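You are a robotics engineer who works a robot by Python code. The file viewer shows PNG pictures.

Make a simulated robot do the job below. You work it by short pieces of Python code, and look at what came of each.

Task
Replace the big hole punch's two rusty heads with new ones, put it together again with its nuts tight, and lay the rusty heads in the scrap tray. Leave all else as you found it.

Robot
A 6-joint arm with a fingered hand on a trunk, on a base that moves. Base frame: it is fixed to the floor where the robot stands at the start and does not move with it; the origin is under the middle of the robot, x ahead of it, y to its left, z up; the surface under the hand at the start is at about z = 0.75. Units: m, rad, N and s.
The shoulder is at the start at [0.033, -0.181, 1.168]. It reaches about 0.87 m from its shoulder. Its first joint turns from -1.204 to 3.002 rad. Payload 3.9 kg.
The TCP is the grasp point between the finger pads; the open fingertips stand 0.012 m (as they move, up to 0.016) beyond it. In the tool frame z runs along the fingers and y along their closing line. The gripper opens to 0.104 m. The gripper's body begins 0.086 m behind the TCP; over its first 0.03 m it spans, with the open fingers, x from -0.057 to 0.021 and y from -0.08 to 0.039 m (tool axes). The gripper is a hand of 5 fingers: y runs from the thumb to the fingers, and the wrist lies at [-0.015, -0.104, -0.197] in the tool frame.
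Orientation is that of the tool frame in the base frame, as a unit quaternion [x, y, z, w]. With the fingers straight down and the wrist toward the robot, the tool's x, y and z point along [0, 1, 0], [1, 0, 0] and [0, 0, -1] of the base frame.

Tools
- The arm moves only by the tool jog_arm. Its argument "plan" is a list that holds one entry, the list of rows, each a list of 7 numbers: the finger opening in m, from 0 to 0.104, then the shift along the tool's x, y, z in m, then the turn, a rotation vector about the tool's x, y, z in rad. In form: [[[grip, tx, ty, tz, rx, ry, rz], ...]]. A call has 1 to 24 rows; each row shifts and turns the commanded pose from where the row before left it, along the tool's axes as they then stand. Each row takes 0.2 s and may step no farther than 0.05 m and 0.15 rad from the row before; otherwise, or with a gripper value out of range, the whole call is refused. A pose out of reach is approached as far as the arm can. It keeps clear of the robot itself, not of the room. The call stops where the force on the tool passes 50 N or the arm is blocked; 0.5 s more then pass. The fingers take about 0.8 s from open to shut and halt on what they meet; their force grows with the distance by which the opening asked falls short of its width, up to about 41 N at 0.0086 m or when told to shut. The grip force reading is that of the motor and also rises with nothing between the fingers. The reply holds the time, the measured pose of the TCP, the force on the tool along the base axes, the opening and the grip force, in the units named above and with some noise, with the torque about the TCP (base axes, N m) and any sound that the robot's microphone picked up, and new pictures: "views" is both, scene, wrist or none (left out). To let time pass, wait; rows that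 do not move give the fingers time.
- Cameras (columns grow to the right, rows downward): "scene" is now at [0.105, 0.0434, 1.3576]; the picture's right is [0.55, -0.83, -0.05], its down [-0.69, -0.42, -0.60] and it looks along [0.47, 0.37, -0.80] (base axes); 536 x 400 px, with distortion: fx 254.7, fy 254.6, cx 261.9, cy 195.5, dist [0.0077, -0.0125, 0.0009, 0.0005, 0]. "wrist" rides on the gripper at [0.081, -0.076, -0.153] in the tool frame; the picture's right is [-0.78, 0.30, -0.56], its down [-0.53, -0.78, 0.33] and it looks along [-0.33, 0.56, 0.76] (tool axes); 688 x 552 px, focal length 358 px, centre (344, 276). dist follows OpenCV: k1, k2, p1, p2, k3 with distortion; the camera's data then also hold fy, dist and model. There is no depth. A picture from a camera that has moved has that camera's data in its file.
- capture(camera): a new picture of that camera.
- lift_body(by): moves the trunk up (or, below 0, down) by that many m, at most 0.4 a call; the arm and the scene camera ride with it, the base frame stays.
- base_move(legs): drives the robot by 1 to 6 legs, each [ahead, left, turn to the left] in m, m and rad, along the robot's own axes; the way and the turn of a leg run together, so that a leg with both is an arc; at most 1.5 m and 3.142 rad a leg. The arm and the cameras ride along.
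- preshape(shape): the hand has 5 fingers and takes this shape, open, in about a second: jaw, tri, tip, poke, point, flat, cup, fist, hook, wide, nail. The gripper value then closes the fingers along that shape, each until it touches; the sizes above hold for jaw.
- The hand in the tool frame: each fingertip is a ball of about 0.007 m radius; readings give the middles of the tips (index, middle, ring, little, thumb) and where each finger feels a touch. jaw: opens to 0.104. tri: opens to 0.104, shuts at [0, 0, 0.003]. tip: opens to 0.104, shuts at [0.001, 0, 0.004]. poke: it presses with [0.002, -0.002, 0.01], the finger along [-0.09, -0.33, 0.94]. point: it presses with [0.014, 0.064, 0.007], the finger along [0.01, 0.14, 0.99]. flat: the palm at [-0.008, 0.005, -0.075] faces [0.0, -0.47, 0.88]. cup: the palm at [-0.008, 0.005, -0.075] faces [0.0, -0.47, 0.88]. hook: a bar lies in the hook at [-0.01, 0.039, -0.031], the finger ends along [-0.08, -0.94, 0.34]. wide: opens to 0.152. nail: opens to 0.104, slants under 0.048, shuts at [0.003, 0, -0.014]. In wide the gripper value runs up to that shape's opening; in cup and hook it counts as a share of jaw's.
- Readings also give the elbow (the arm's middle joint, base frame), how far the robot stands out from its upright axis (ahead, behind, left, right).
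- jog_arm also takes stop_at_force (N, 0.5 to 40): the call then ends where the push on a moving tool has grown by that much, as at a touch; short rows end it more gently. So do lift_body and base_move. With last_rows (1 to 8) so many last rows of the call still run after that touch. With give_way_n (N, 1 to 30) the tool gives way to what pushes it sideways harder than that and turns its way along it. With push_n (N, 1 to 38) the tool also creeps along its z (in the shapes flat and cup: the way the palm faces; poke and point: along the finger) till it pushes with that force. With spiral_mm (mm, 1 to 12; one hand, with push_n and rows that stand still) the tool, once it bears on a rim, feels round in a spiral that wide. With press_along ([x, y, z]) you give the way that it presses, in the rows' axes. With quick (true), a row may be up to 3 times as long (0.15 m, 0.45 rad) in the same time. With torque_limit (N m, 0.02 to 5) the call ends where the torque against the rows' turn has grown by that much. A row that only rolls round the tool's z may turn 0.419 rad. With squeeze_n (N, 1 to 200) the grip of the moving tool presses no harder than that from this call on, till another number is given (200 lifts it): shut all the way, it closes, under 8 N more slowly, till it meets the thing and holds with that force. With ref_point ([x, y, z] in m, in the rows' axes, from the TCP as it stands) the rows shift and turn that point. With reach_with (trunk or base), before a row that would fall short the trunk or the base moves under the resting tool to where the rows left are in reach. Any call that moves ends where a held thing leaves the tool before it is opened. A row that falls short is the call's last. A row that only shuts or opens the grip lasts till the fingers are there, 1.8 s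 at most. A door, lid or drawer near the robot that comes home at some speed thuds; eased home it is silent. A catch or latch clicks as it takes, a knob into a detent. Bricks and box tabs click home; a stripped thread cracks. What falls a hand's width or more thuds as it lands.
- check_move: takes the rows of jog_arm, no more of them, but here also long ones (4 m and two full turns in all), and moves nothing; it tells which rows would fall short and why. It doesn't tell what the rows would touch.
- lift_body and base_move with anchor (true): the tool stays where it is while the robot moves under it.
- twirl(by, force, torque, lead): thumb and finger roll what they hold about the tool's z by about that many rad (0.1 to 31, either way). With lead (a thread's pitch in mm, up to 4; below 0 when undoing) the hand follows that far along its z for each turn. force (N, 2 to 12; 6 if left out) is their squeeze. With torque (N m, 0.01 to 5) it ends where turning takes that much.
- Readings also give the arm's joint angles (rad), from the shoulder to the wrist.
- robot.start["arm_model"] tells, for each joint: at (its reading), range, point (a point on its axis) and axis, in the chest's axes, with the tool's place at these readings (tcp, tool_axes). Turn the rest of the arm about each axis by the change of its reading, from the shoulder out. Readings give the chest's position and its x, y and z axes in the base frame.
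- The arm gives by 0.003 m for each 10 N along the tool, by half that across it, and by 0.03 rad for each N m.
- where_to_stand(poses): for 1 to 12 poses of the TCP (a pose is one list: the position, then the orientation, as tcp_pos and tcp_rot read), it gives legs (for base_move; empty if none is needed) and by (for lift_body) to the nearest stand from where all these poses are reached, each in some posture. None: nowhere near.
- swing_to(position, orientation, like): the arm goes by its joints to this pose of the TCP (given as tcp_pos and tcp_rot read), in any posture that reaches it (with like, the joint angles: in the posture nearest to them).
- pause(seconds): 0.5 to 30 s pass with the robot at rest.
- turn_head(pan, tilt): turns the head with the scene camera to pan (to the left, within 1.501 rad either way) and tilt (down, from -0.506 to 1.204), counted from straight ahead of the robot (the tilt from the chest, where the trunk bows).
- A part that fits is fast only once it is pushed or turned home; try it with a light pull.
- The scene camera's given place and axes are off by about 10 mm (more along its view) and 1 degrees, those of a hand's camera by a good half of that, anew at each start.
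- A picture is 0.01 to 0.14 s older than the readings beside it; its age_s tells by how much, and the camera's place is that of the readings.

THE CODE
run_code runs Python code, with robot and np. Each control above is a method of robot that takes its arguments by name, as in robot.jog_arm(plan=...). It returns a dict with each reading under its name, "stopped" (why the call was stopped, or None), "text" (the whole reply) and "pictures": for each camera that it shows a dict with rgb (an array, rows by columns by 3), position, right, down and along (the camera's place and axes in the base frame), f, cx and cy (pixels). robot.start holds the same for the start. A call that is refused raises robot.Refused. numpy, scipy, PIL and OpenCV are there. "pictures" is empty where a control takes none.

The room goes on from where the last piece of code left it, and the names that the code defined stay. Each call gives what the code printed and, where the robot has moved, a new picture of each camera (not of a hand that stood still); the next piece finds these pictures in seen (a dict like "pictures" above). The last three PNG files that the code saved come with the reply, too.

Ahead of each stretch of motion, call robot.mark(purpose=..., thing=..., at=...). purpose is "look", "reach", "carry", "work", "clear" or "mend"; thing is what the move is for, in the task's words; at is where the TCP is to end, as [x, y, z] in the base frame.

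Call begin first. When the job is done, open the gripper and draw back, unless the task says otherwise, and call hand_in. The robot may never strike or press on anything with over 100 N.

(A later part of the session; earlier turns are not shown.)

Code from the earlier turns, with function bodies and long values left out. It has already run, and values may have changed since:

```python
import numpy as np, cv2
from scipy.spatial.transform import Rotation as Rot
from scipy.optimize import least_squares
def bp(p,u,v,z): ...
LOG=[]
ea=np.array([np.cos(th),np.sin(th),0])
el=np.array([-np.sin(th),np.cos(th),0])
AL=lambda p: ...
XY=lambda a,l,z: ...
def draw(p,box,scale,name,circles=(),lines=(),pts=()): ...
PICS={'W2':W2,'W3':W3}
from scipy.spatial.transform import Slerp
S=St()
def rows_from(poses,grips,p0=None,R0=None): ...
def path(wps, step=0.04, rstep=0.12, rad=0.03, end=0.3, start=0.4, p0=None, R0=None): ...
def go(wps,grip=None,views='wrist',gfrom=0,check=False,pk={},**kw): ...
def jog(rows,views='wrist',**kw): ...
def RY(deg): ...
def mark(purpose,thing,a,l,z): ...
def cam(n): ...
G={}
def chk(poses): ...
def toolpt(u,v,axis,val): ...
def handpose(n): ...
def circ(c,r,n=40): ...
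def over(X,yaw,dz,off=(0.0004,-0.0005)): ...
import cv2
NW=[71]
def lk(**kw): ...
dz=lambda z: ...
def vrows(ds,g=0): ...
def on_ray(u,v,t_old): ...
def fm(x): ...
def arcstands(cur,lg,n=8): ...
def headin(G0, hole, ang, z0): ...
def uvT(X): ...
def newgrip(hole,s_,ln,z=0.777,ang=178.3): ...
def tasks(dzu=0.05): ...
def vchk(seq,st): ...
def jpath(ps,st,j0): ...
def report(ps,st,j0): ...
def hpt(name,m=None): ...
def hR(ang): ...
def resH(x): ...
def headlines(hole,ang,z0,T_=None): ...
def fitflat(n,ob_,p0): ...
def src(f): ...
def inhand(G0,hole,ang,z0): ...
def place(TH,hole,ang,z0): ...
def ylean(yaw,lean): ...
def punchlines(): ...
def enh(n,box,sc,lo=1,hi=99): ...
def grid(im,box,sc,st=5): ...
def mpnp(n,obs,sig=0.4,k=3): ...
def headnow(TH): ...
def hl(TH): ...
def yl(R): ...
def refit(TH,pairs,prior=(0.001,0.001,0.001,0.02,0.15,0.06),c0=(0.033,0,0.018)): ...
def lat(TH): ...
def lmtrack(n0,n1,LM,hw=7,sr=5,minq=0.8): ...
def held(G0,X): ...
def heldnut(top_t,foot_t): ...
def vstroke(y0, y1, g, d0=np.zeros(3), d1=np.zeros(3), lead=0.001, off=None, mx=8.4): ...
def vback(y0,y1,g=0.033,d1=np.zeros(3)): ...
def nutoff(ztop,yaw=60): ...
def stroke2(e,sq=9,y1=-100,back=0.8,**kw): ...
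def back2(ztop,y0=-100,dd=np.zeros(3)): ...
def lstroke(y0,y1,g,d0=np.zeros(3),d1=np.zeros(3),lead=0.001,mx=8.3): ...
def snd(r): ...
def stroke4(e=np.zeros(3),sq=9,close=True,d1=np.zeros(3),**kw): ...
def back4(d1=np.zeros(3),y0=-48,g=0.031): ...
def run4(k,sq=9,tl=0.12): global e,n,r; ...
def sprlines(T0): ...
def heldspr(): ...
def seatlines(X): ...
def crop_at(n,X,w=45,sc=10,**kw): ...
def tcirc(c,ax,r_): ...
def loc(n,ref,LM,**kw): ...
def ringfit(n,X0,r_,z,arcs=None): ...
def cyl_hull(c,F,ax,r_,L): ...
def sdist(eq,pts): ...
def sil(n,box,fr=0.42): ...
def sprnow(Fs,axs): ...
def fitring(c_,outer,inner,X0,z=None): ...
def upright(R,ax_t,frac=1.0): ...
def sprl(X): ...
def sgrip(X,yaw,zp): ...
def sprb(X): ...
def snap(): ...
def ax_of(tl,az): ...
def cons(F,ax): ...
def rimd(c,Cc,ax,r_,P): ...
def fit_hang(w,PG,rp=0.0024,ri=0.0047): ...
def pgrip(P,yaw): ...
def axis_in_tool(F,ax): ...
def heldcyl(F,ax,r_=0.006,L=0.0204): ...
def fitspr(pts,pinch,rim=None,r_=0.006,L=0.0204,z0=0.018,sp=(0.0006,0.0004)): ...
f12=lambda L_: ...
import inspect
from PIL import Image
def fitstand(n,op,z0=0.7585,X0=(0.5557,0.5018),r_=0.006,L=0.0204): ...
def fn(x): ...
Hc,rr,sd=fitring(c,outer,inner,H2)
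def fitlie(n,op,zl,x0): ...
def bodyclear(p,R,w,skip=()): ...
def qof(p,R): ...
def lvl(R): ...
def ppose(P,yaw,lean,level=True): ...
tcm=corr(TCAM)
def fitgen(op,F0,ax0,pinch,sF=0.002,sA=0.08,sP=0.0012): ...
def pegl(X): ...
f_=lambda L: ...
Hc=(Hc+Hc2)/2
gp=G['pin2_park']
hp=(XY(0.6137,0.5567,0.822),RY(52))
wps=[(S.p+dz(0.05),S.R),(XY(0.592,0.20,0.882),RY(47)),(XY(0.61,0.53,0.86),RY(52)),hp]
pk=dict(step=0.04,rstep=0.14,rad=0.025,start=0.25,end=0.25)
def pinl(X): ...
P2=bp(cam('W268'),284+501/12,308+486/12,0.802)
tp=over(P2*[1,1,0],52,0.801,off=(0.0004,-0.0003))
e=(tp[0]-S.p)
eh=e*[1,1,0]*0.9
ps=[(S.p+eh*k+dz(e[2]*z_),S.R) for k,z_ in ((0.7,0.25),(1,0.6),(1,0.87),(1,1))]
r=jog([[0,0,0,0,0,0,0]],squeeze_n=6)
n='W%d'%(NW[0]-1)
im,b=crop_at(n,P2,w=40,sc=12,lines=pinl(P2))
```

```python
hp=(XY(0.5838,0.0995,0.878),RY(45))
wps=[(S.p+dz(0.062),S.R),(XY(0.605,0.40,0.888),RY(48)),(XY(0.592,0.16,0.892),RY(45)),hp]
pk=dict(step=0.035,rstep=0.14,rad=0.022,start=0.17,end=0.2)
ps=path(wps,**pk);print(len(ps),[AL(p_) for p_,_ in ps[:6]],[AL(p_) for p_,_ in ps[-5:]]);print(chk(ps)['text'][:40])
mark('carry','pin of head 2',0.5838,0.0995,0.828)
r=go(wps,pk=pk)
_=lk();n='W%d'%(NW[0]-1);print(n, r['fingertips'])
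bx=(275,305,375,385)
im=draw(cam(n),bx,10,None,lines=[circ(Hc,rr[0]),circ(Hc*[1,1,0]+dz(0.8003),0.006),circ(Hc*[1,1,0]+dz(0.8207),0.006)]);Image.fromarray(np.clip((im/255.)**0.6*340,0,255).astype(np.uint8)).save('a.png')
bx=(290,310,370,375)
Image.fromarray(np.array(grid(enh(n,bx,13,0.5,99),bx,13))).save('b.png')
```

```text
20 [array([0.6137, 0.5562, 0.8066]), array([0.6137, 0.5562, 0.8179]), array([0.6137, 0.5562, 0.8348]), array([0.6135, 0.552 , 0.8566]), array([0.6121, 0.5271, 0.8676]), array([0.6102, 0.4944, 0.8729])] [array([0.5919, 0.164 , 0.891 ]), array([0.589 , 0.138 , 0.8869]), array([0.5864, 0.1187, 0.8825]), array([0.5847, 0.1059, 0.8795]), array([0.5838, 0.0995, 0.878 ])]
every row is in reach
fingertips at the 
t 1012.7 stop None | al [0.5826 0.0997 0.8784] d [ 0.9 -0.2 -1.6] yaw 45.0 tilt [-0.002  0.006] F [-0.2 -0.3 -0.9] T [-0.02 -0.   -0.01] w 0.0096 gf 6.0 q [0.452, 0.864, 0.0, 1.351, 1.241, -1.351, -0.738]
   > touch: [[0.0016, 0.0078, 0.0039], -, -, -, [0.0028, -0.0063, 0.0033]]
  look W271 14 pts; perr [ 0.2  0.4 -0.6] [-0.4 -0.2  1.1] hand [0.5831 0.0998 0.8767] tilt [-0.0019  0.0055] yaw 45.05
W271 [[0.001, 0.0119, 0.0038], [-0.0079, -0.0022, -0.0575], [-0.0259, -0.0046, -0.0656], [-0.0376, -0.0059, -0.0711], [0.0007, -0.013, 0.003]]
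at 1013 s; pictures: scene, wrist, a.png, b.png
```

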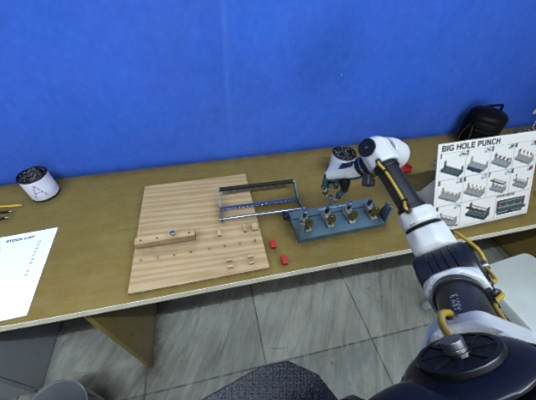

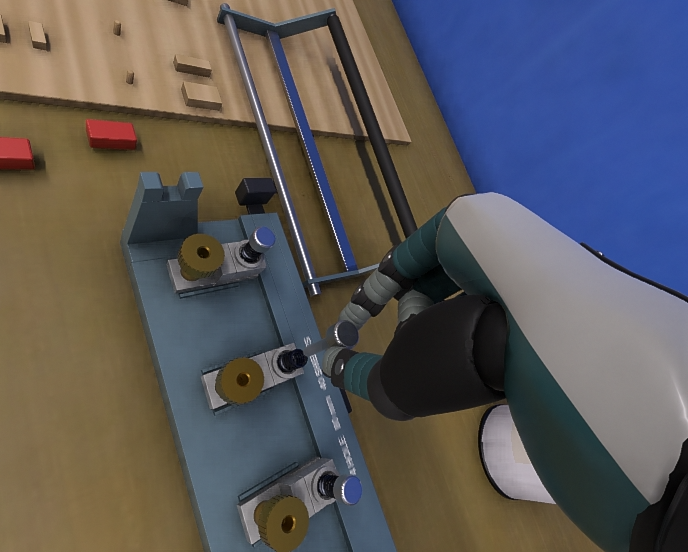

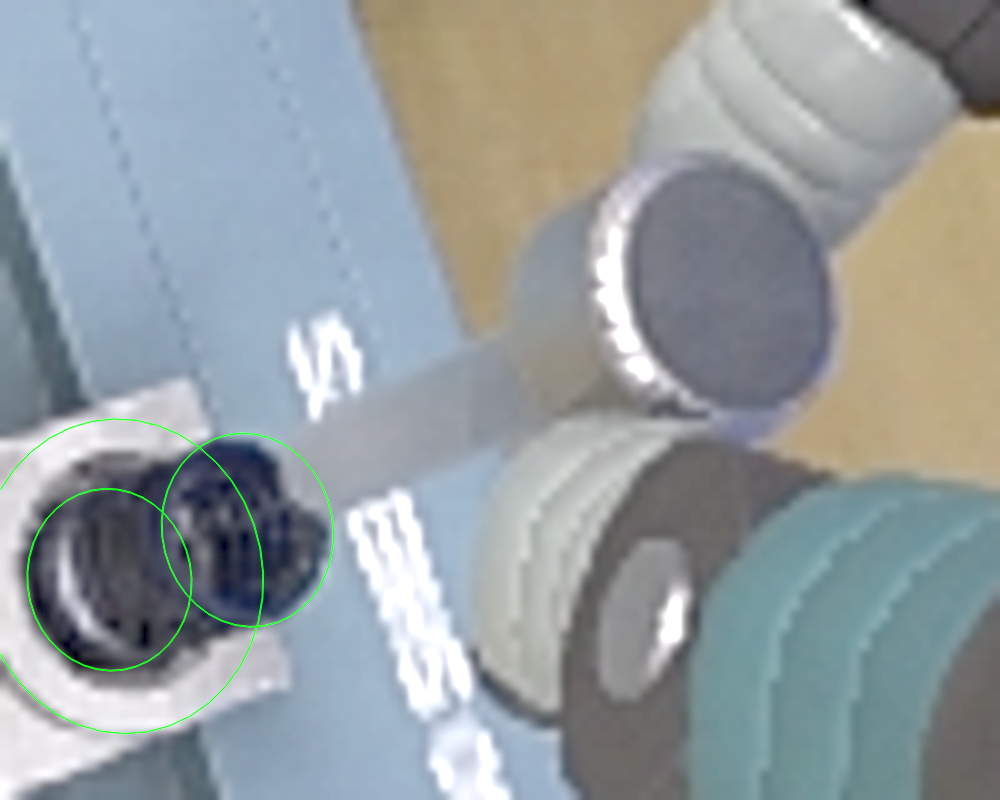

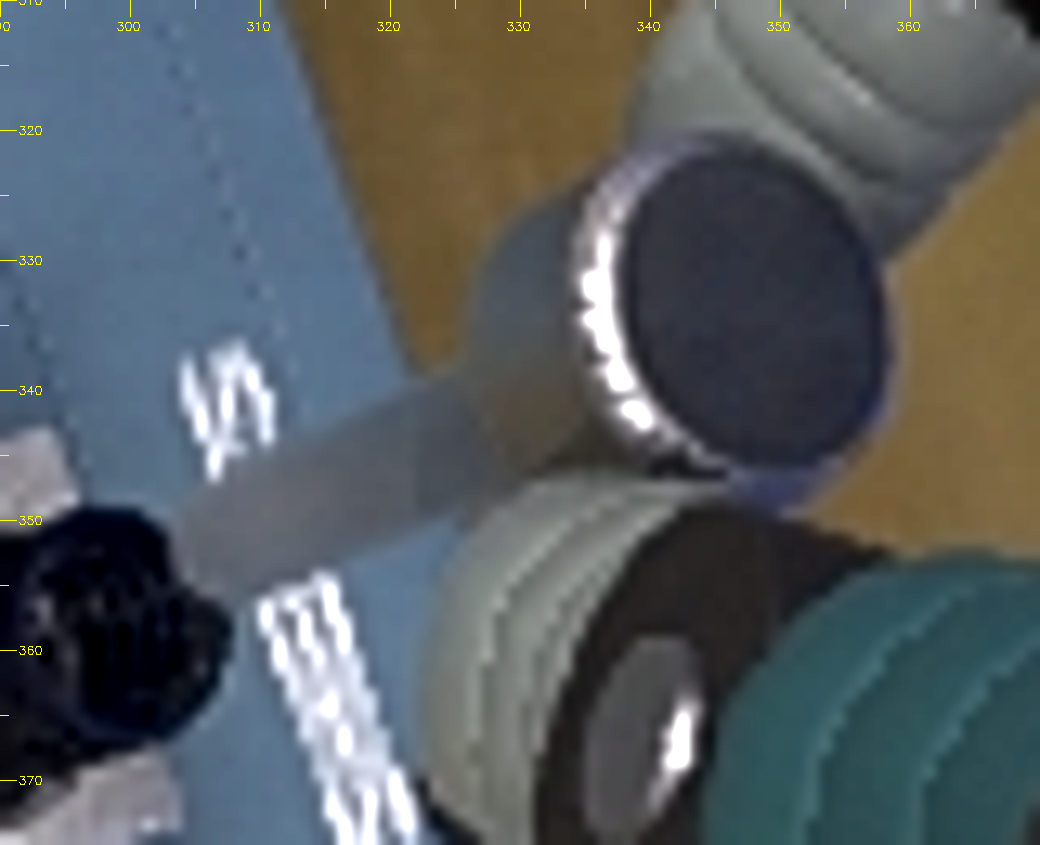

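```python
bx=(292,312,368,368)
ims=[]
for k in ['W28','W29','W30','W31','W37','W38','W39','W40','W271']:
    if k in PICS:
        a_=np.array(grid(enh(k,bx,6,0.5,97),bx,6)).copy();cv2.putText(a_,k,(10,300),0,0.8,(0,255,0),2);ims.append(a_);print(k,AL(handpose(k)[0]),np.round(yl(handpose(k)[1]),1))
while len(ims)%3: ims.append(ims[0]*0)
Image.fromarray(np.vstack([np.hstack(ims[i:i+3]) for i in range(0,len(ims),3)])).save('a.png')
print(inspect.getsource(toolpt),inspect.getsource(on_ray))
```

```text
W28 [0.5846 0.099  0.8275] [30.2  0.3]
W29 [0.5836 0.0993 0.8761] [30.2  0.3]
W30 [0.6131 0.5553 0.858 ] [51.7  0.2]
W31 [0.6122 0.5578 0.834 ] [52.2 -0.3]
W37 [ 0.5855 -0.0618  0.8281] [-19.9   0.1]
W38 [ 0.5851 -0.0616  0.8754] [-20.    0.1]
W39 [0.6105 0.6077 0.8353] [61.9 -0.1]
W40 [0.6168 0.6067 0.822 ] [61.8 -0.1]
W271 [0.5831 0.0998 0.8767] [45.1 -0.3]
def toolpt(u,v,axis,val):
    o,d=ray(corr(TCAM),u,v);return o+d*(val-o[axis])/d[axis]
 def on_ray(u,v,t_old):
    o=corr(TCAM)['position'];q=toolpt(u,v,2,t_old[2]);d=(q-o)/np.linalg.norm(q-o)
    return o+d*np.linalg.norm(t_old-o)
at 1013 s; pictures: a.png
```

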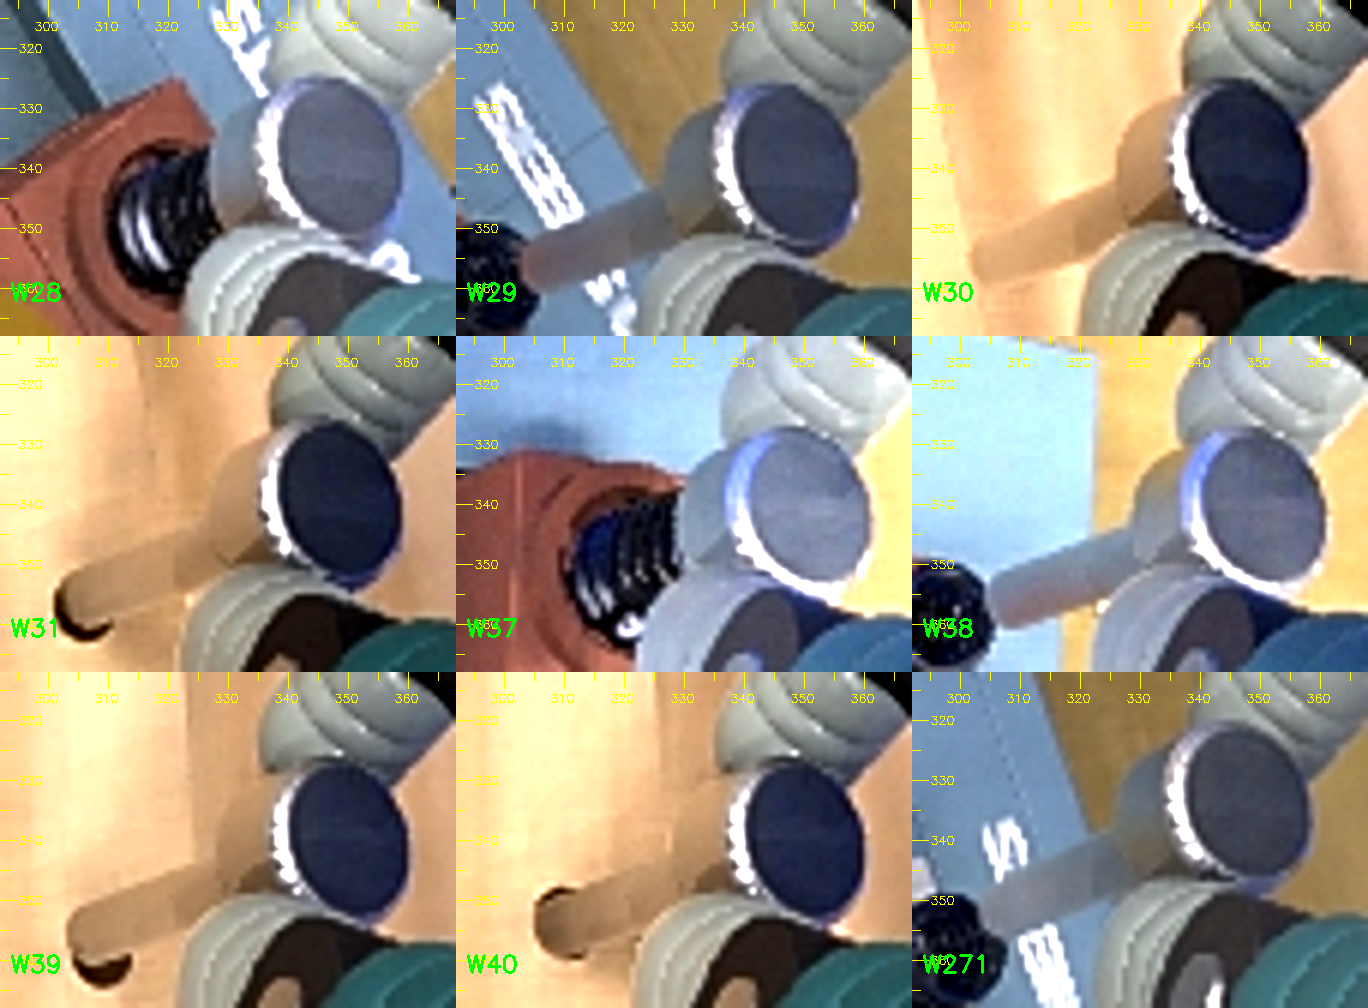

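```python
bx=(298,316,364,364)
acc=[PICS['W271']['rgb'].astype(float)]+[robot.capture(camera='wrist')['pictures']['wrist']['rgb'].astype(float) for _ in range(4)]
avg=np.mean(acc,0)
def big(rgb,bx,sc,lo=0.5,hi=97):
    im=cv2.resize(rgb[bx[1]:bx[3],bx[0]:bx[2]].astype(np.float32),None,fx=sc,fy=sc,interpolation=cv2.INTER_CUBIC);g=im.mean(2);a_,b_=np.percentile(g,[lo,hi]);return np.clip((im-a_)/(b_-a_)*255,0,255).astype(np.uint8)
Image.fromarray(np.array(grid(big(avg,bx,16,0.5,93),bx,16))).save('a.png')
Image.fromarray(np.array(grid(big(PICS['W29']['rgb'],bx,16,0.5,93),bx,16))).save('b.png')
Image.fromarray(np.array(grid(big(PICS['W38']['rgb'],bx,16,0.5,97),bx,16))).save('c.png')
```

```text
at 1013 s; pictures: a.png, b.png, c.png
```

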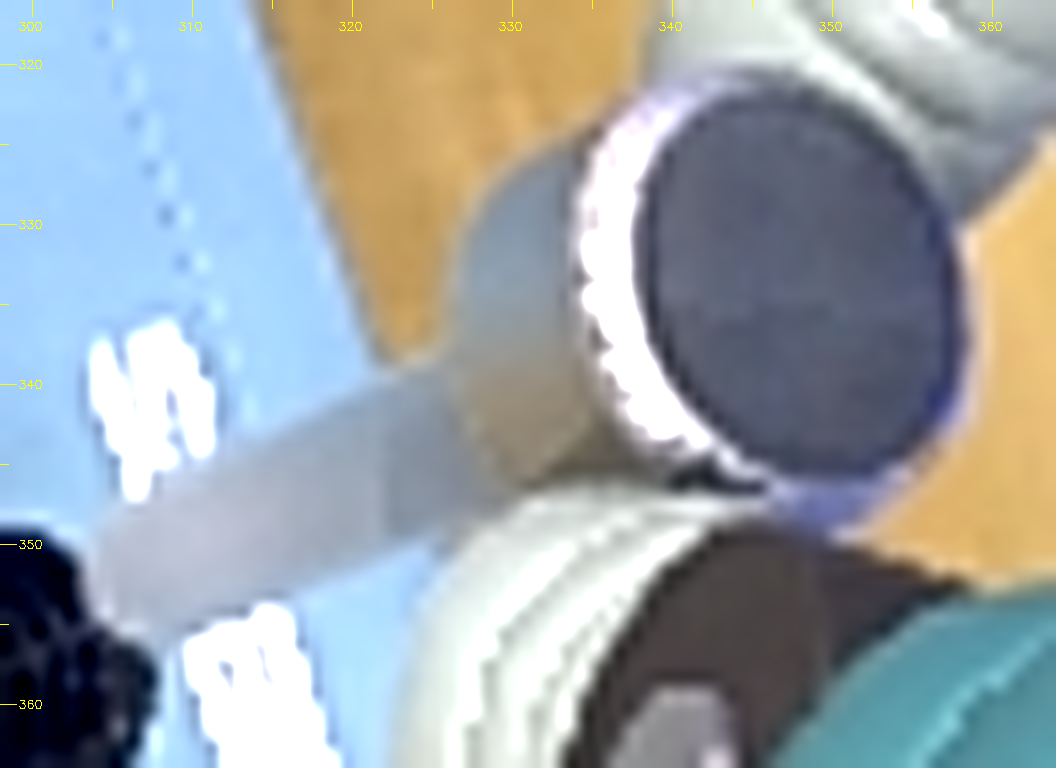

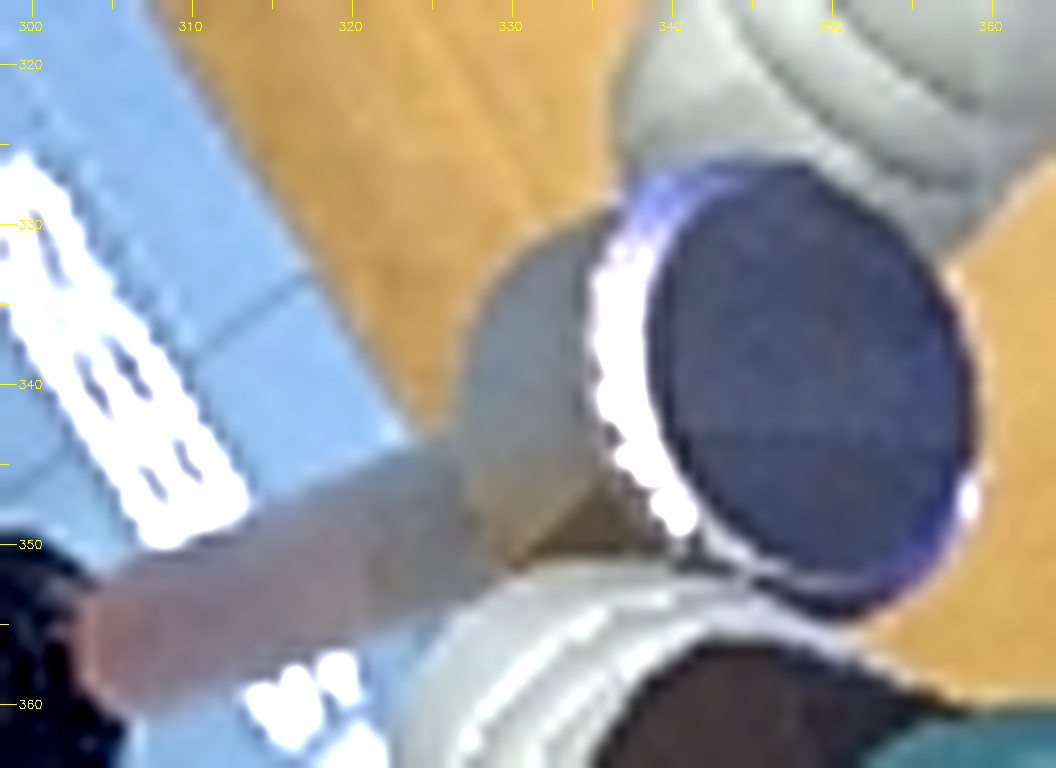

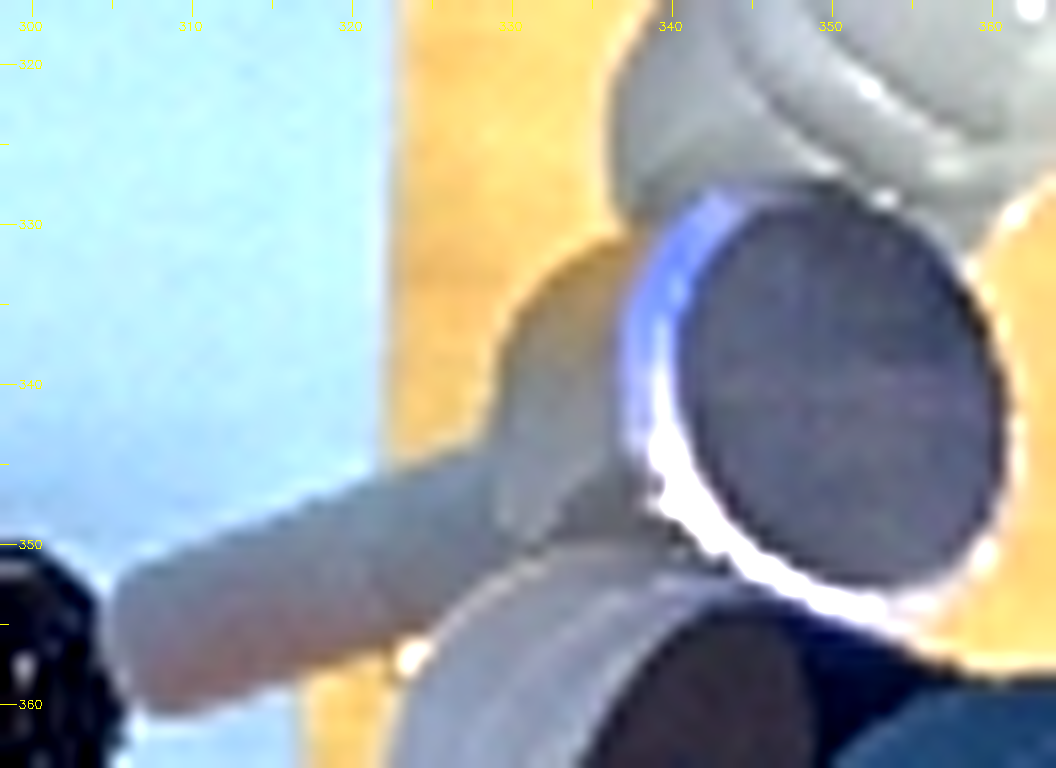

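```python
g16=lambda L:np.array(L)/16+[298,316]
PD={'W271':([(633,260),(650,160),(700,100),(770,80),(850,110),(920,190),(957,290),(950,390),(905,460),(820,482),(740,455),(665,375)],[(370,378),(300,412),(220,455),(130,505),(92,550),(93,590),(115,625),(150,642),(200,622),(330,580),(410,548)]),
'W29':([(646,340),(665,250),(715,192),(790,172),(870,205),(935,280),(972,380),(962,480),(915,550),(840,578),(760,555),(680,465)],[(400,447),(330,478),(250,518),(130,575),(85,610),(80,655),(105,700),(145,715),(220,695),(340,655),(420,620)]),
'W38':([(677,365),(695,275),(750,210),(815,190),(895,225),(965,305),(1003,400),(995,495),(950,562),(870,588),(790,562),(710,480)],[(440,455),(350,487),(250,528),(150,570),(113,605),(112,655),(140,700),(180,715),(260,693),(370,655)])}
def fitpin(top,sh,zt,L=None,sa=0.3,rt=None):
    def get(x):
        a_=np.array([x[3],x[4],1.]);a_/=np.linalg.norm(a_);return x[:3],a_
    def fn(x):
        T_,a_=get(x)
        return np.r_[rimd(tcm,T_,a_,x[6],top)/0.25,sdist(cyl_hull(tcm,T_,a_,x[7],x[5]),sh)/0.3,(T_[2]-zt)/0.0004,x[3:5]/sa,0 if L is None else (x[5]-L)/0.0002,0 if rt is None else (x[6]-rt)/0.00005]
    s_=least_squares(fn,[0,0,zt,0,0,0.043,0.0063,0.003],x_scale=[.001]*3+[.02,.02,.001,.001,.001]);T_,a_=get(s_.x)
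    sd=np.sqrt(np.diag(np.linalg.inv(s_.jac.T@s_.jac)))
    print('top',(T_*1000).round(1),'ax',a_.round(3),'L,rt,rs',(s_.x[5:]*1000).round(2),'tip',((T_+a_*s_.x[5])*1000).round(1),'sd',(sd[3:6]*[57,57,1000]).round(1),'res',np.std(s_.fun[:len(top)+len(sh)]).round(2));return T_,a_,s_.x[5]
for k,zt in (('W29',-0.0015),('W38',-0.0009)):
    fitpin(g16(PD[k][0]),g16(PD[k][1]),zt,sa=0.01)
    fitpin(g16(PD[k][0]),g16(PD[k][1]),zt,sa=0.3)
fitpin(g16(PD['W271'][0]),g16(PD['W271'][1]),-0.001,sa=0.3);
```

```text
top [ 0.7 -0.9 -1.5] ax [-0.012 -0.025  1.   ] L,rt,rs [44.21  6.33  2.79] tip [ 0.1 -2.  42.7] sd [0.4 0.4 0.7] res 0.75
top [ 0.7 -0.9 -1.5] ax [ 0.026 -0.067  0.997] L,rt,rs [40.48  6.45  2.75] tip [ 1.7 -3.6 38.9] sd [0.9 0.9 1.3] res 0.53
top [-0.9 -0.5 -0.9] ax [-0.004 -0.016  1.   ] L,rt,rs [43.89  6.27  2.82] tip [-1.1 -1.3 43. ] sd [0.4 0.4 0.7] res 0.78
top [-0.9 -0.5 -0.9] ax [ 0.03  -0.051  0.998] L,rt,rs [40.68  6.37  2.79] tip [ 0.3 -2.6 39.7] sd [0.9 0.9 1.4] res 0.63
top [ 1.9  1.9 -1. ] ax [ 0.023 -0.079  0.997] L,rt,rs [39.29  6.52  2.75] tip [ 2.8 -1.2 38.2] sd [0.8 0.9 1.2] res 0.75
at 1013 s; pictures: none, as the robot has not moved
```

```python
def fitpin2(top,sh,zt,L=0.0437):
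    # top centre from the flat's outline, tip from the shank's outline and the length
    T_=np.array([0,0,zt]);a_=np.array([0,0,1.])
    for it in range(3):
        s_=least_squares(lambda x:rimd(tcm,np.array([x[0],x[1],zt]),a_,x[2],top),[T_[0],T_[1],0.0063],x_scale=.001);T_=np.array([s_.x[0],s_.x[1],zt])
        def A(x): v=np.array([x[0],x[1],1.]);return v/np.linalg.norm(v)
        s2=least_squares(lambda x:sdist(cyl_hull(tcm,T_,A(x),x[2],L),sh),[0,0,0.0028],x_scale=[.02,.02,.001]);a_=A(s2.x)
    print('top',(T_*1000).round(1),'ax',a_.round(3),'tip',((T_+a_*L)*1000).round(1),'r',(s2.x[2]*1000).round(2),np.std(s2.fun).round(2));return T_,a_
for k,zt in (('W29',-0.0015),('W38',-0.0009),('W271',-0.001)):
    Tp,ap=fitpin2(g16(PD[k][0]),g16(PD[k][1]),zt)
LP=0.0437;tip=Tp+ap*LP
print('tip',AL(S.p+S.R@tip),'axis',AL(-S.R@ap))
def pinlines(T_,a_): 
    Tw=S.p+S.R@T_;aw=S.R@a_;return [tcirc(Tw,aw,0.0063),tcirc(Tw+aw*LP,aw,0.0028),tcirc(Tw+aw*0.009,aw,0.0073)]
bx=(285,310,370,375)
im=draw(cam('W271'),bx,12,None,lines=pinlines(Tp,ap));Image.fromarray(np.clip((im/255.)**0.6*340,0,255).astype(np.uint8)).save('a.png')
```

```text
top [ 0.7 -0.9 -1.5] ax [-0.008 -0.031  0.999] tip [ 0.3 -2.3 42.2] r 2.79 0.2
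top [-0.9 -0.5 -0.9] ax [-0.003 -0.019  1.   ] tip [-1.  -1.3 42.8] r 2.82 0.09
top [ 1.9  1.9 -1. ] ax [-0.024 -0.027  0.999] tip [ 0.8  0.7 42.7] r 2.81 0.28
tip [0.583  0.1011 0.8341] axis [0.0042 0.0305 0.9995]
at 1013 s; pictures: a.png
```

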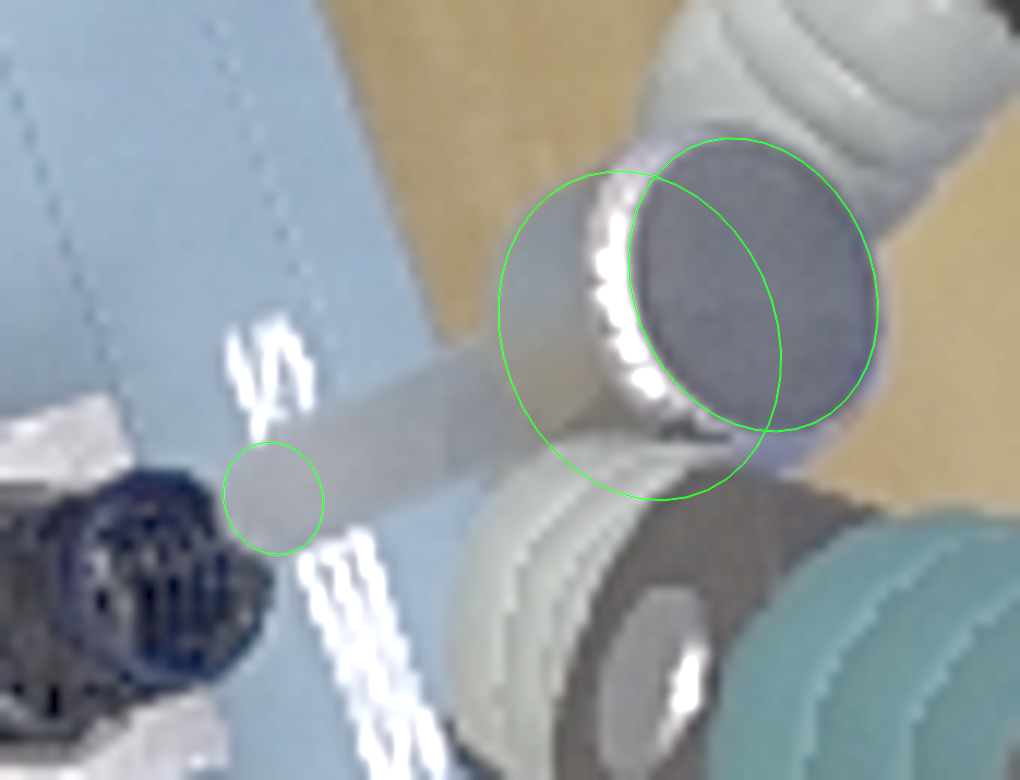

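```python
Rn=upright(S.R,-ap,0.9)
Xt=Hc*[1,1,0]+dz(0.8232)
tw=S.p+S.R@tip
sl=Slerp([0,1],Rot.from_matrix([S.R,Rn]))
ps=[]
for k,z_ in ((0.5,0.2),(0.9,0.55),(0.9,0.85),(0.9,1)):
    Rk=sl(min(1,k/0.9)).as_matrix();X=tw+(Xt-tw)*[k,k,z_];ps.append((X-Rk@tip,Rk))
r=jog(rows_from(ps,[0]*len(ps)))
_=lk();n='W%d'%(NW[0]-1);print(n, r['fingertips'])
print('tip',AL(S.p+S.R@tip),'axis',AL(-S.R@ap),'seat',AL(Hc))
bx=(280,310,370,380)
im=draw(cam(n),bx,11,None,lines=pinlines(Tp,ap)+[circ(Hc,rr[0]),circ(Hc*[1,1,0]+dz(0.8207),0.006)]);Image.fromarray(np.clip((im/255.)**0.6*340,0,255).astype(np.uint8)).save('a.png')
```

```text
t 1013.8 stop None | al [0.5834 0.0975 0.8683] d [ 2.  -0.7 -1.8] yaw 45.0 tilt [0.002 0.028] F [ 0.5  1.2 -0.1] T [ 0.    0.02 -0.01] w 0.0096 gf 5.9 q [0.456, 0.857, 0.0, 1.306, 1.264, -1.333, -0.777]
   > touch: [[0.0015, 0.0074, 0.0038], -, -, -, [0.0021, -0.0065, 0.0035]]
  look W272 13 pts; perr [-0.2 -0.  -0.7] [ 0.6 -0.1  0.7] hand [0.5839 0.0971 0.8665] tilt [0.0005 0.0272] yaw 45.09
W272 [[0.001, 0.0119, 0.0038], [-0.0079, -0.0022, -0.0575], [-0.0259, -0.0046, -0.0656], [-0.0376, -0.0059, -0.0711], [0.0007, -0.013, 0.003]]
tip [0.5838 0.0993 0.8238] axis [0.0018 0.0089 1.    ] seat [0.5838 0.0991 0.8025]
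at 1014 s; pictures: scene, wrist, a.png
```

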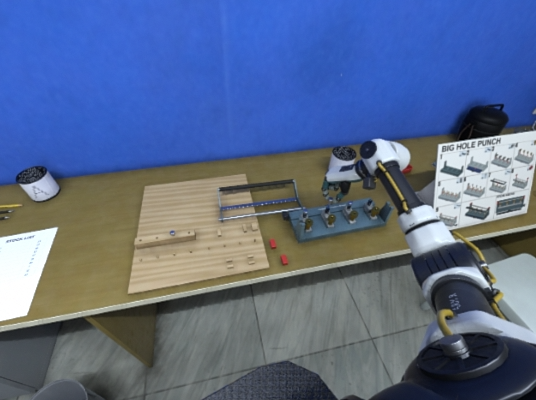

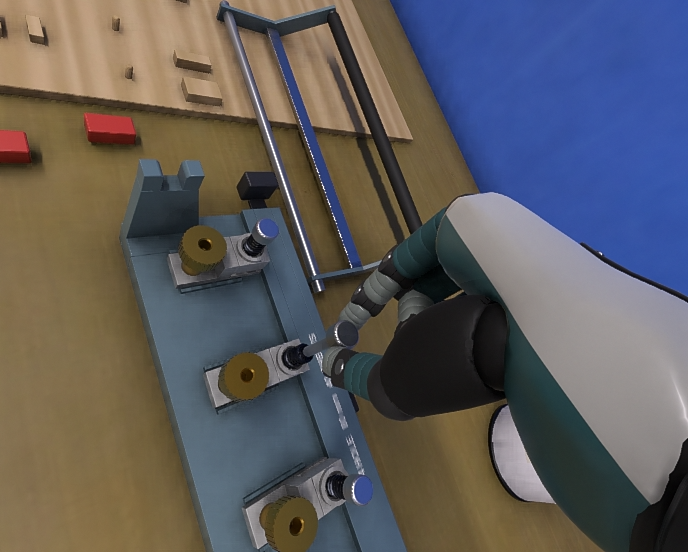

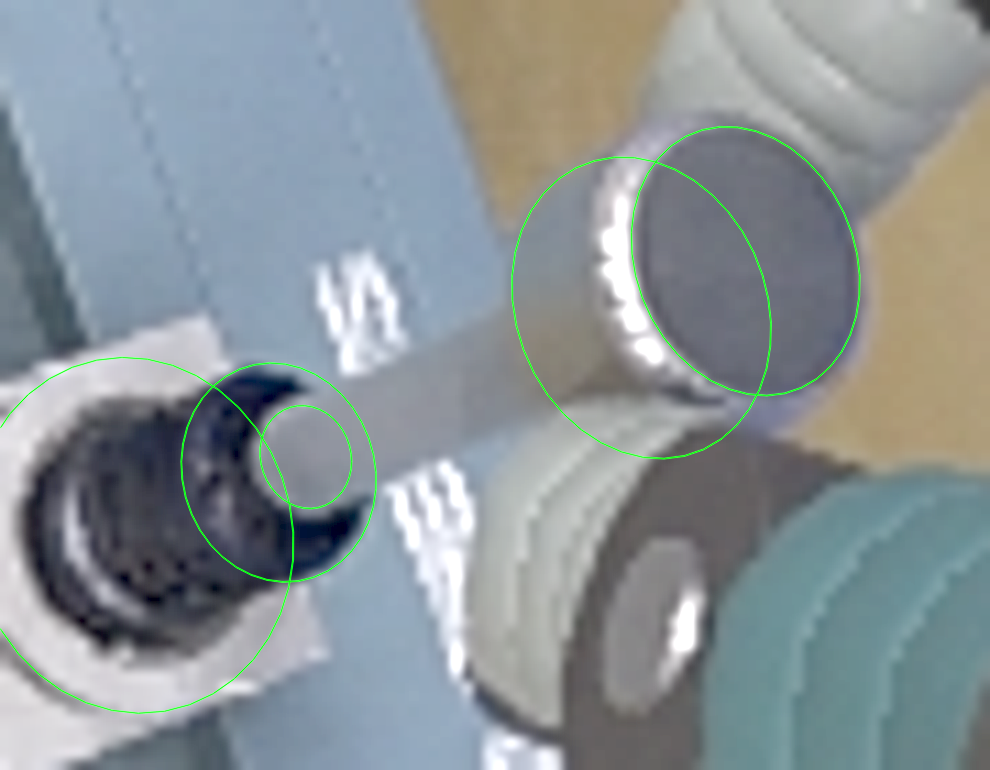

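```python
r=jog(vrows([-0.003,-0.005,-0.005,-0.005,-0.0028]),stop_at_force=2)
_=lk();n='W%d'%(NW[0]-1);print(n, r['fingertips'])
print('tip',AL(S.p+S.R@tip),'axis',AL(-S.R@ap),'seat',AL(Hc))
bx=(280,310,370,380)
im=draw(cam(n),bx,11,None,lines=pinlines(Tp,ap)+[circ(Hc,rr[0]),circ(Hc*[1,1,0]+dz(0.8207),0.006)]);Image.fromarray(np.clip((im/255.)**0.6*340,0,255).astype(np.uint8)).save('a.png')
```

```text
t 1015.2 stop None | al [0.5832 0.0972 0.8464] d [ 0.6 -0.2 -2.9] yaw 45.0 tilt [0.    0.029] F [ 0.3 -0.7 -0.9] T [-0.01  0.    0.  ] w 0.0083 gf 6.1 q [0.454, 0.827, 0.0, 1.257, 1.248, -1.309, -0.822]
   > touch: [[0.0028, 0.0082, 0.0034], -, -, -, [0.0003, -0.0059, 0.0033]]
  look W273 7 pts; perr [ 0.5 -0.2  0.4] [ 0.4 -0.6 -0.2] hand [0.5837 0.0967 0.8452] tilt [0.0006 0.0293] yaw 44.99
W273 [[-0.0005, 0.0132, 0.0037], [-0.0079, -0.0022, -0.0575], [-0.0259, -0.0046, -0.0656], [-0.0376, -0.0059, -0.0711], [-0.0003, -0.0112, 0.0036]]
tip [0.5837 0.099  0.8026] axis [0.0017 0.0068 1.    ] seat [0.5838 0.0991 0.8025]
at 1015 s; pictures: scene, wrist, a.png
```

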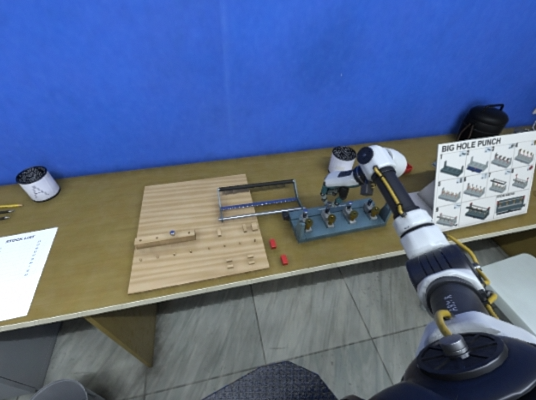

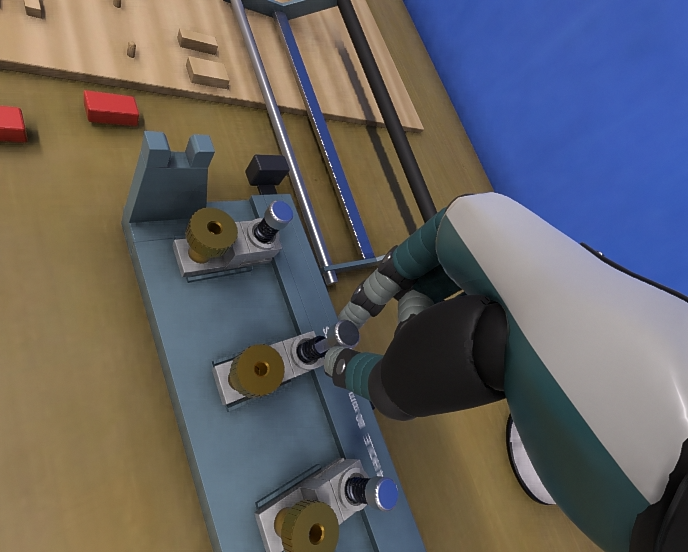

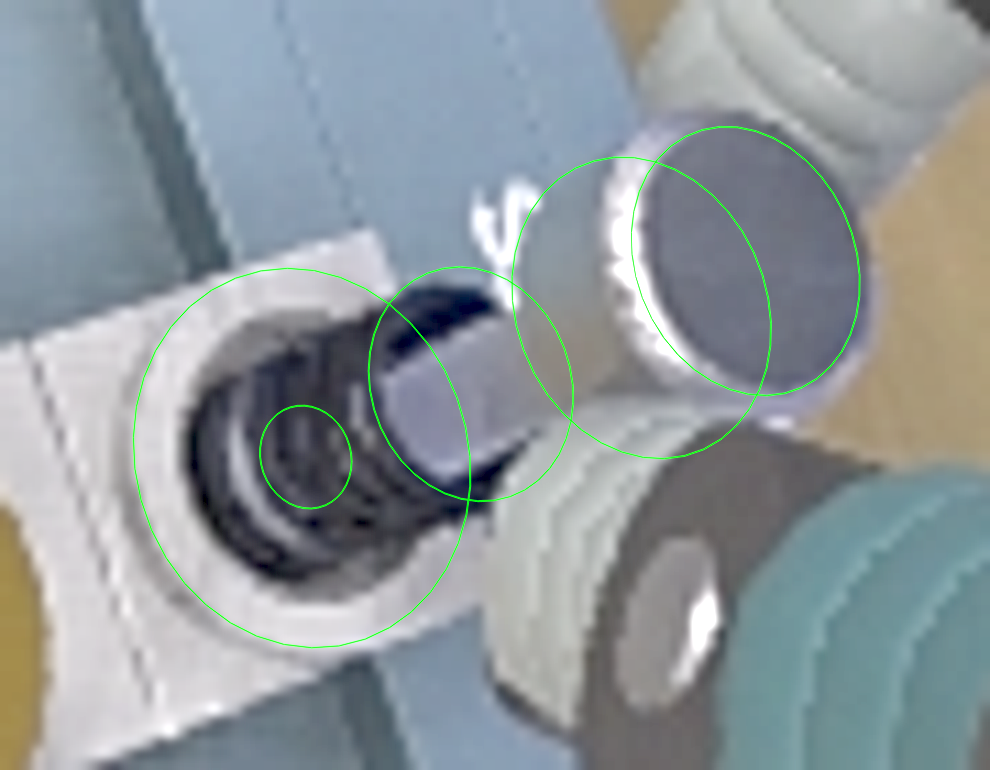

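```python
r=jog(vrows([-0.0015,-0.0015,-0.0015,-0.003,-0.004,-0.003,-0.0012]),stop_at_force=2.2)
_=lk();n='W%d'%(NW[0]-1);print(n, r['fingertips'])
print('tip',AL(S.p+S.R@tip),'top',AL(S.p+S.R@Tp),'axis',AL(-S.R@ap),'seat',AL(Hc))
bx=(285,305,375,380)
im=draw(cam(n),bx,11,None,lines=pinlines(Tp,ap)+[circ(Hc,rr[0]),circ(Hc*[1,1,0]+dz(0.8207),0.006)]);Image.fromarray(np.clip((im/255.)**0.6*340,0,255).astype(np.uint8)).save('a.png')
```

```text
t 1016.7 stop stopped in row 5: the force on the tool changed by as much as was asked; the commanded pose now lies on the row's line, as far along as the tool got | al [0.583  0.097  0.8419] d [ 1.4  0.1 -1.5] yaw 45.0 tilt [-0.001  0.029] F [-0.7  0.8  0.9] T [0.04 0.03 0.01] w 0.009 gf 6.0 q [0.456, 0.82, 0.0, 1.244, 1.243, -1.306, -0.833]
   > touch: [[0.0015, 0.0092, 0.0042], -, -, -, [0.0029, -0.0056, 0.0035]]
   > stopped in row 5: the force on the tool changed by as much as was asked; the commanded pose now lies on the row's line, as far along as the tool got
  look W274 10 pts; perr [ 0.4 -0.3 -0.1] [ 2.1 -0.5 -0.1] hand [0.5839 0.0964 0.8409] tilt [-0.0002  0.0298] yaw 45.00
W274 [[-0.0005, 0.0132, 0.0037], [-0.0079, -0.0022, -0.0575], [-0.0259, -0.0046, -0.0656], [-0.0376, -0.0059, -0.0711], [-0.0004, -0.0111, 0.0033]]
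tip [0.5838 0.0988 0.7983] top [0.5839 0.099  0.842 ] axis [0.0025 0.0062 1.    ] seat [0.5838 0.0991 0.8025]
at 1017 s; pictures: scene, wrist, a.png
```

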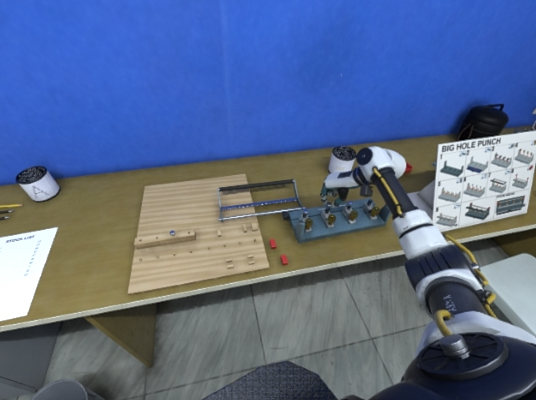

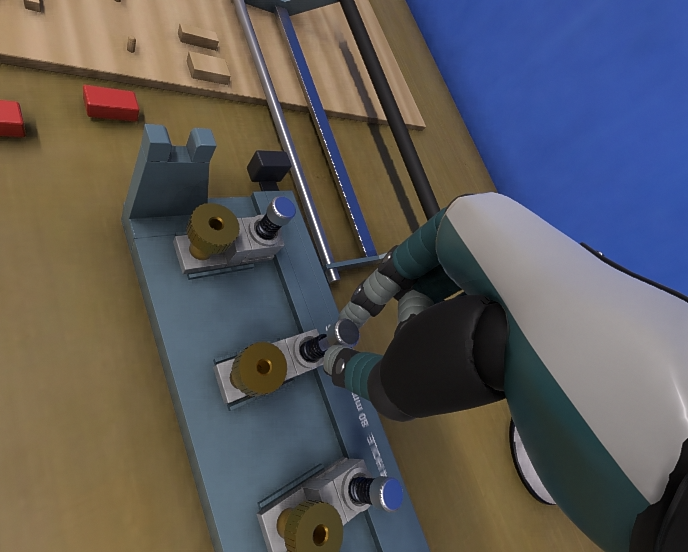

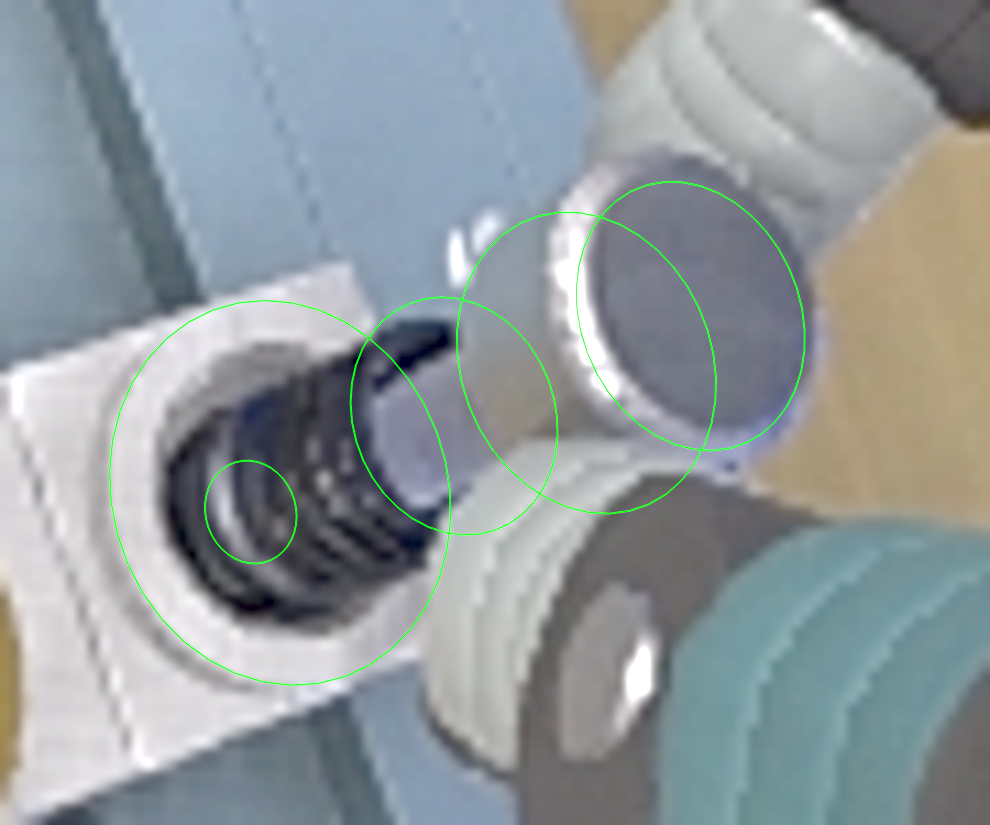

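```python
rows=[[0]+list(S.R.T@(ea*-0.0004+el*0.0005+dz(-0.0002)))+[0,0,0]]+vrows([-0.0012,-0.002,-0.003,-0.003,-0.002])
r=jog(rows,stop_at_force=3)
_=lk();n='W%d'%(NW[0]-1);print(n, r['fingertips'])
print('tip',AL(S.p+S.R@tip),'top',AL(S.p+S.R@Tp),'axis',AL(-S.R@ap),'seat',AL(Hc))
bx=(285,305,375,380)
im=draw(cam(n),bx,11,None,lines=pinlines(Tp,ap)+[circ(Hc,rr[0]),circ(Hc*[1,1,0]+dz(0.8207),0.006)]);Image.fromarray(np.clip((im/255.)**0.6*340,0,255).astype(np.uint8)).save('a.png')
```

```text
t 1018.0 stop stopped in row 4: the force on the tool changed by as much as was asked; the commanded pose now lies on the row's line, as far along as the tool got | al [0.5829 0.0972 0.8415] d [ 2.1  0.6 -1.6] yaw 45.0 tilt [-0.001  0.029] F [-0.1  0.   0.2] T [-0.03  0.01 -0.01] w 0.0095 gf 5.8 q [0.454, 0.82, 0.0, 1.246, 1.243, -1.304, -0.831]
   > touch: [[0.0022, 0.0092, 0.004], -, -, -, [0.0023, -0.0045, 0.0028]]
   > stopped in row 4: the force on the tool changed by as much as was asked; the commanded pose now lies on the row's line, as far along as the tool got
  look W275 10 pts; perr [-0.5 -0.5  0.8] [ 0.9  0.5 -0.4] hand [0.5833 0.0966 0.8412] tilt [-0.0006  0.0285] yaw 44.96
W275 [[-0.0005, 0.0132, 0.0037], [-0.0079, -0.0022, -0.0575], [-0.0259, -0.0046, -0.0656], [-0.0376, -0.0059, -0.0711], [-0.0004, -0.0111, 0.0033]]
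tip [0.5832 0.0989 0.7986] top [0.5833 0.0992 0.8423] axis [0.0029 0.0076 1.    ] seat [0.5838 0.0991 0.8025]
at 1018 s; pictures: scene, wrist, a.png
```

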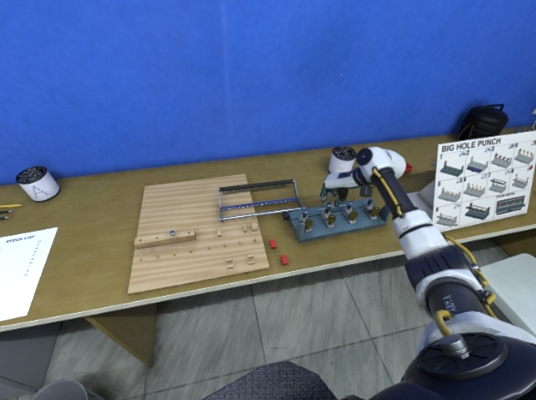

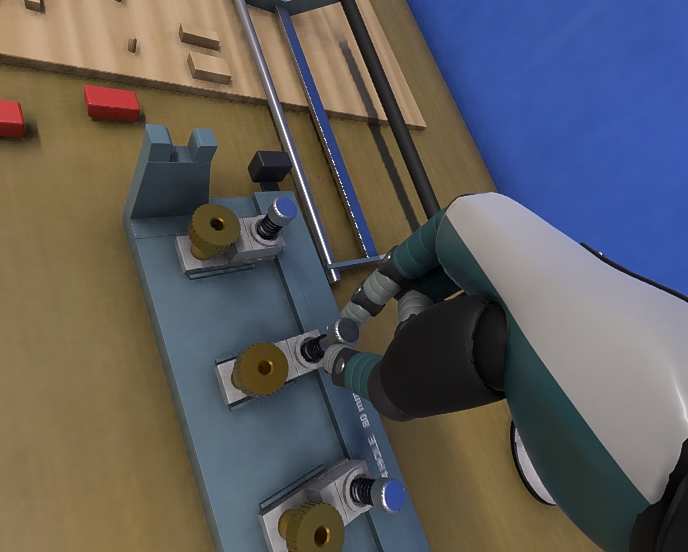

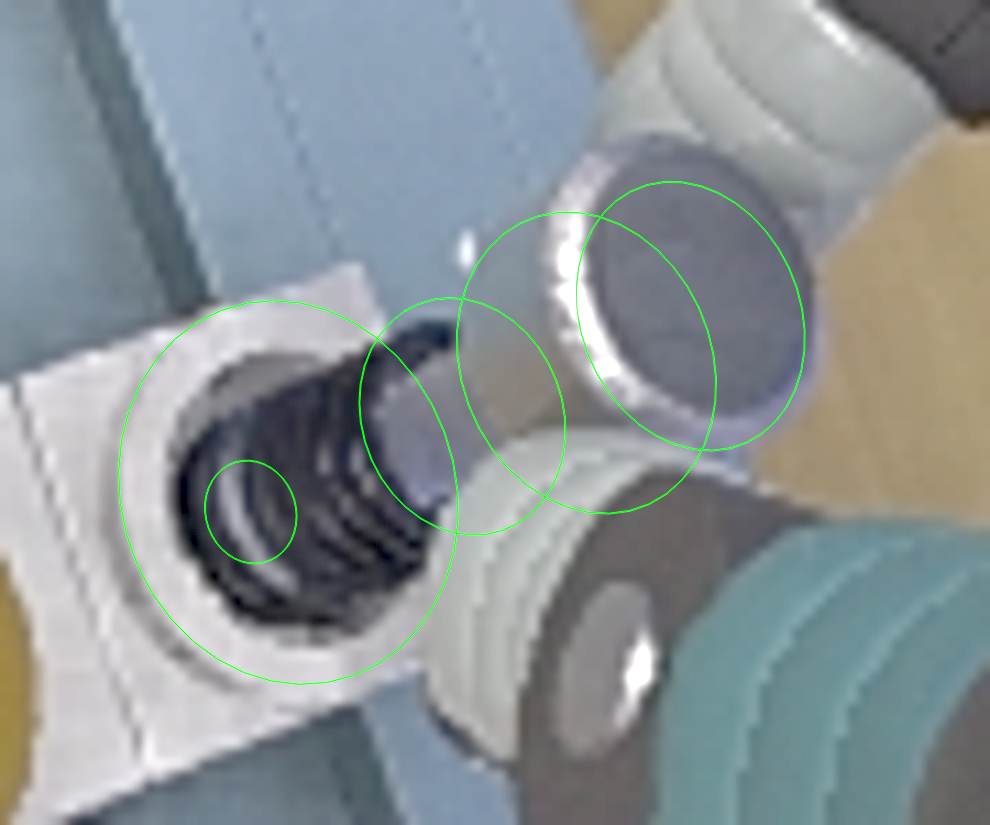

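```python
bx=(298,312,364,366)
avg=np.mean([PICS['W275']['rgb'].astype(float)]+[robot.capture(camera='wrist')['pictures']['wrist']['rgb'].astype(float) for _ in range(3)],0)
Image.fromarray(np.array(grid(big(avg,bx,16,0.5,90),bx,16))).save('a.png')
Image.fromarray(np.array(grid(big(PICS['W273']['rgb'],bx,16,0.5,90),bx,16))).save('b.png')
```

```text
at 1018 s; pictures: a.png, b.png
```

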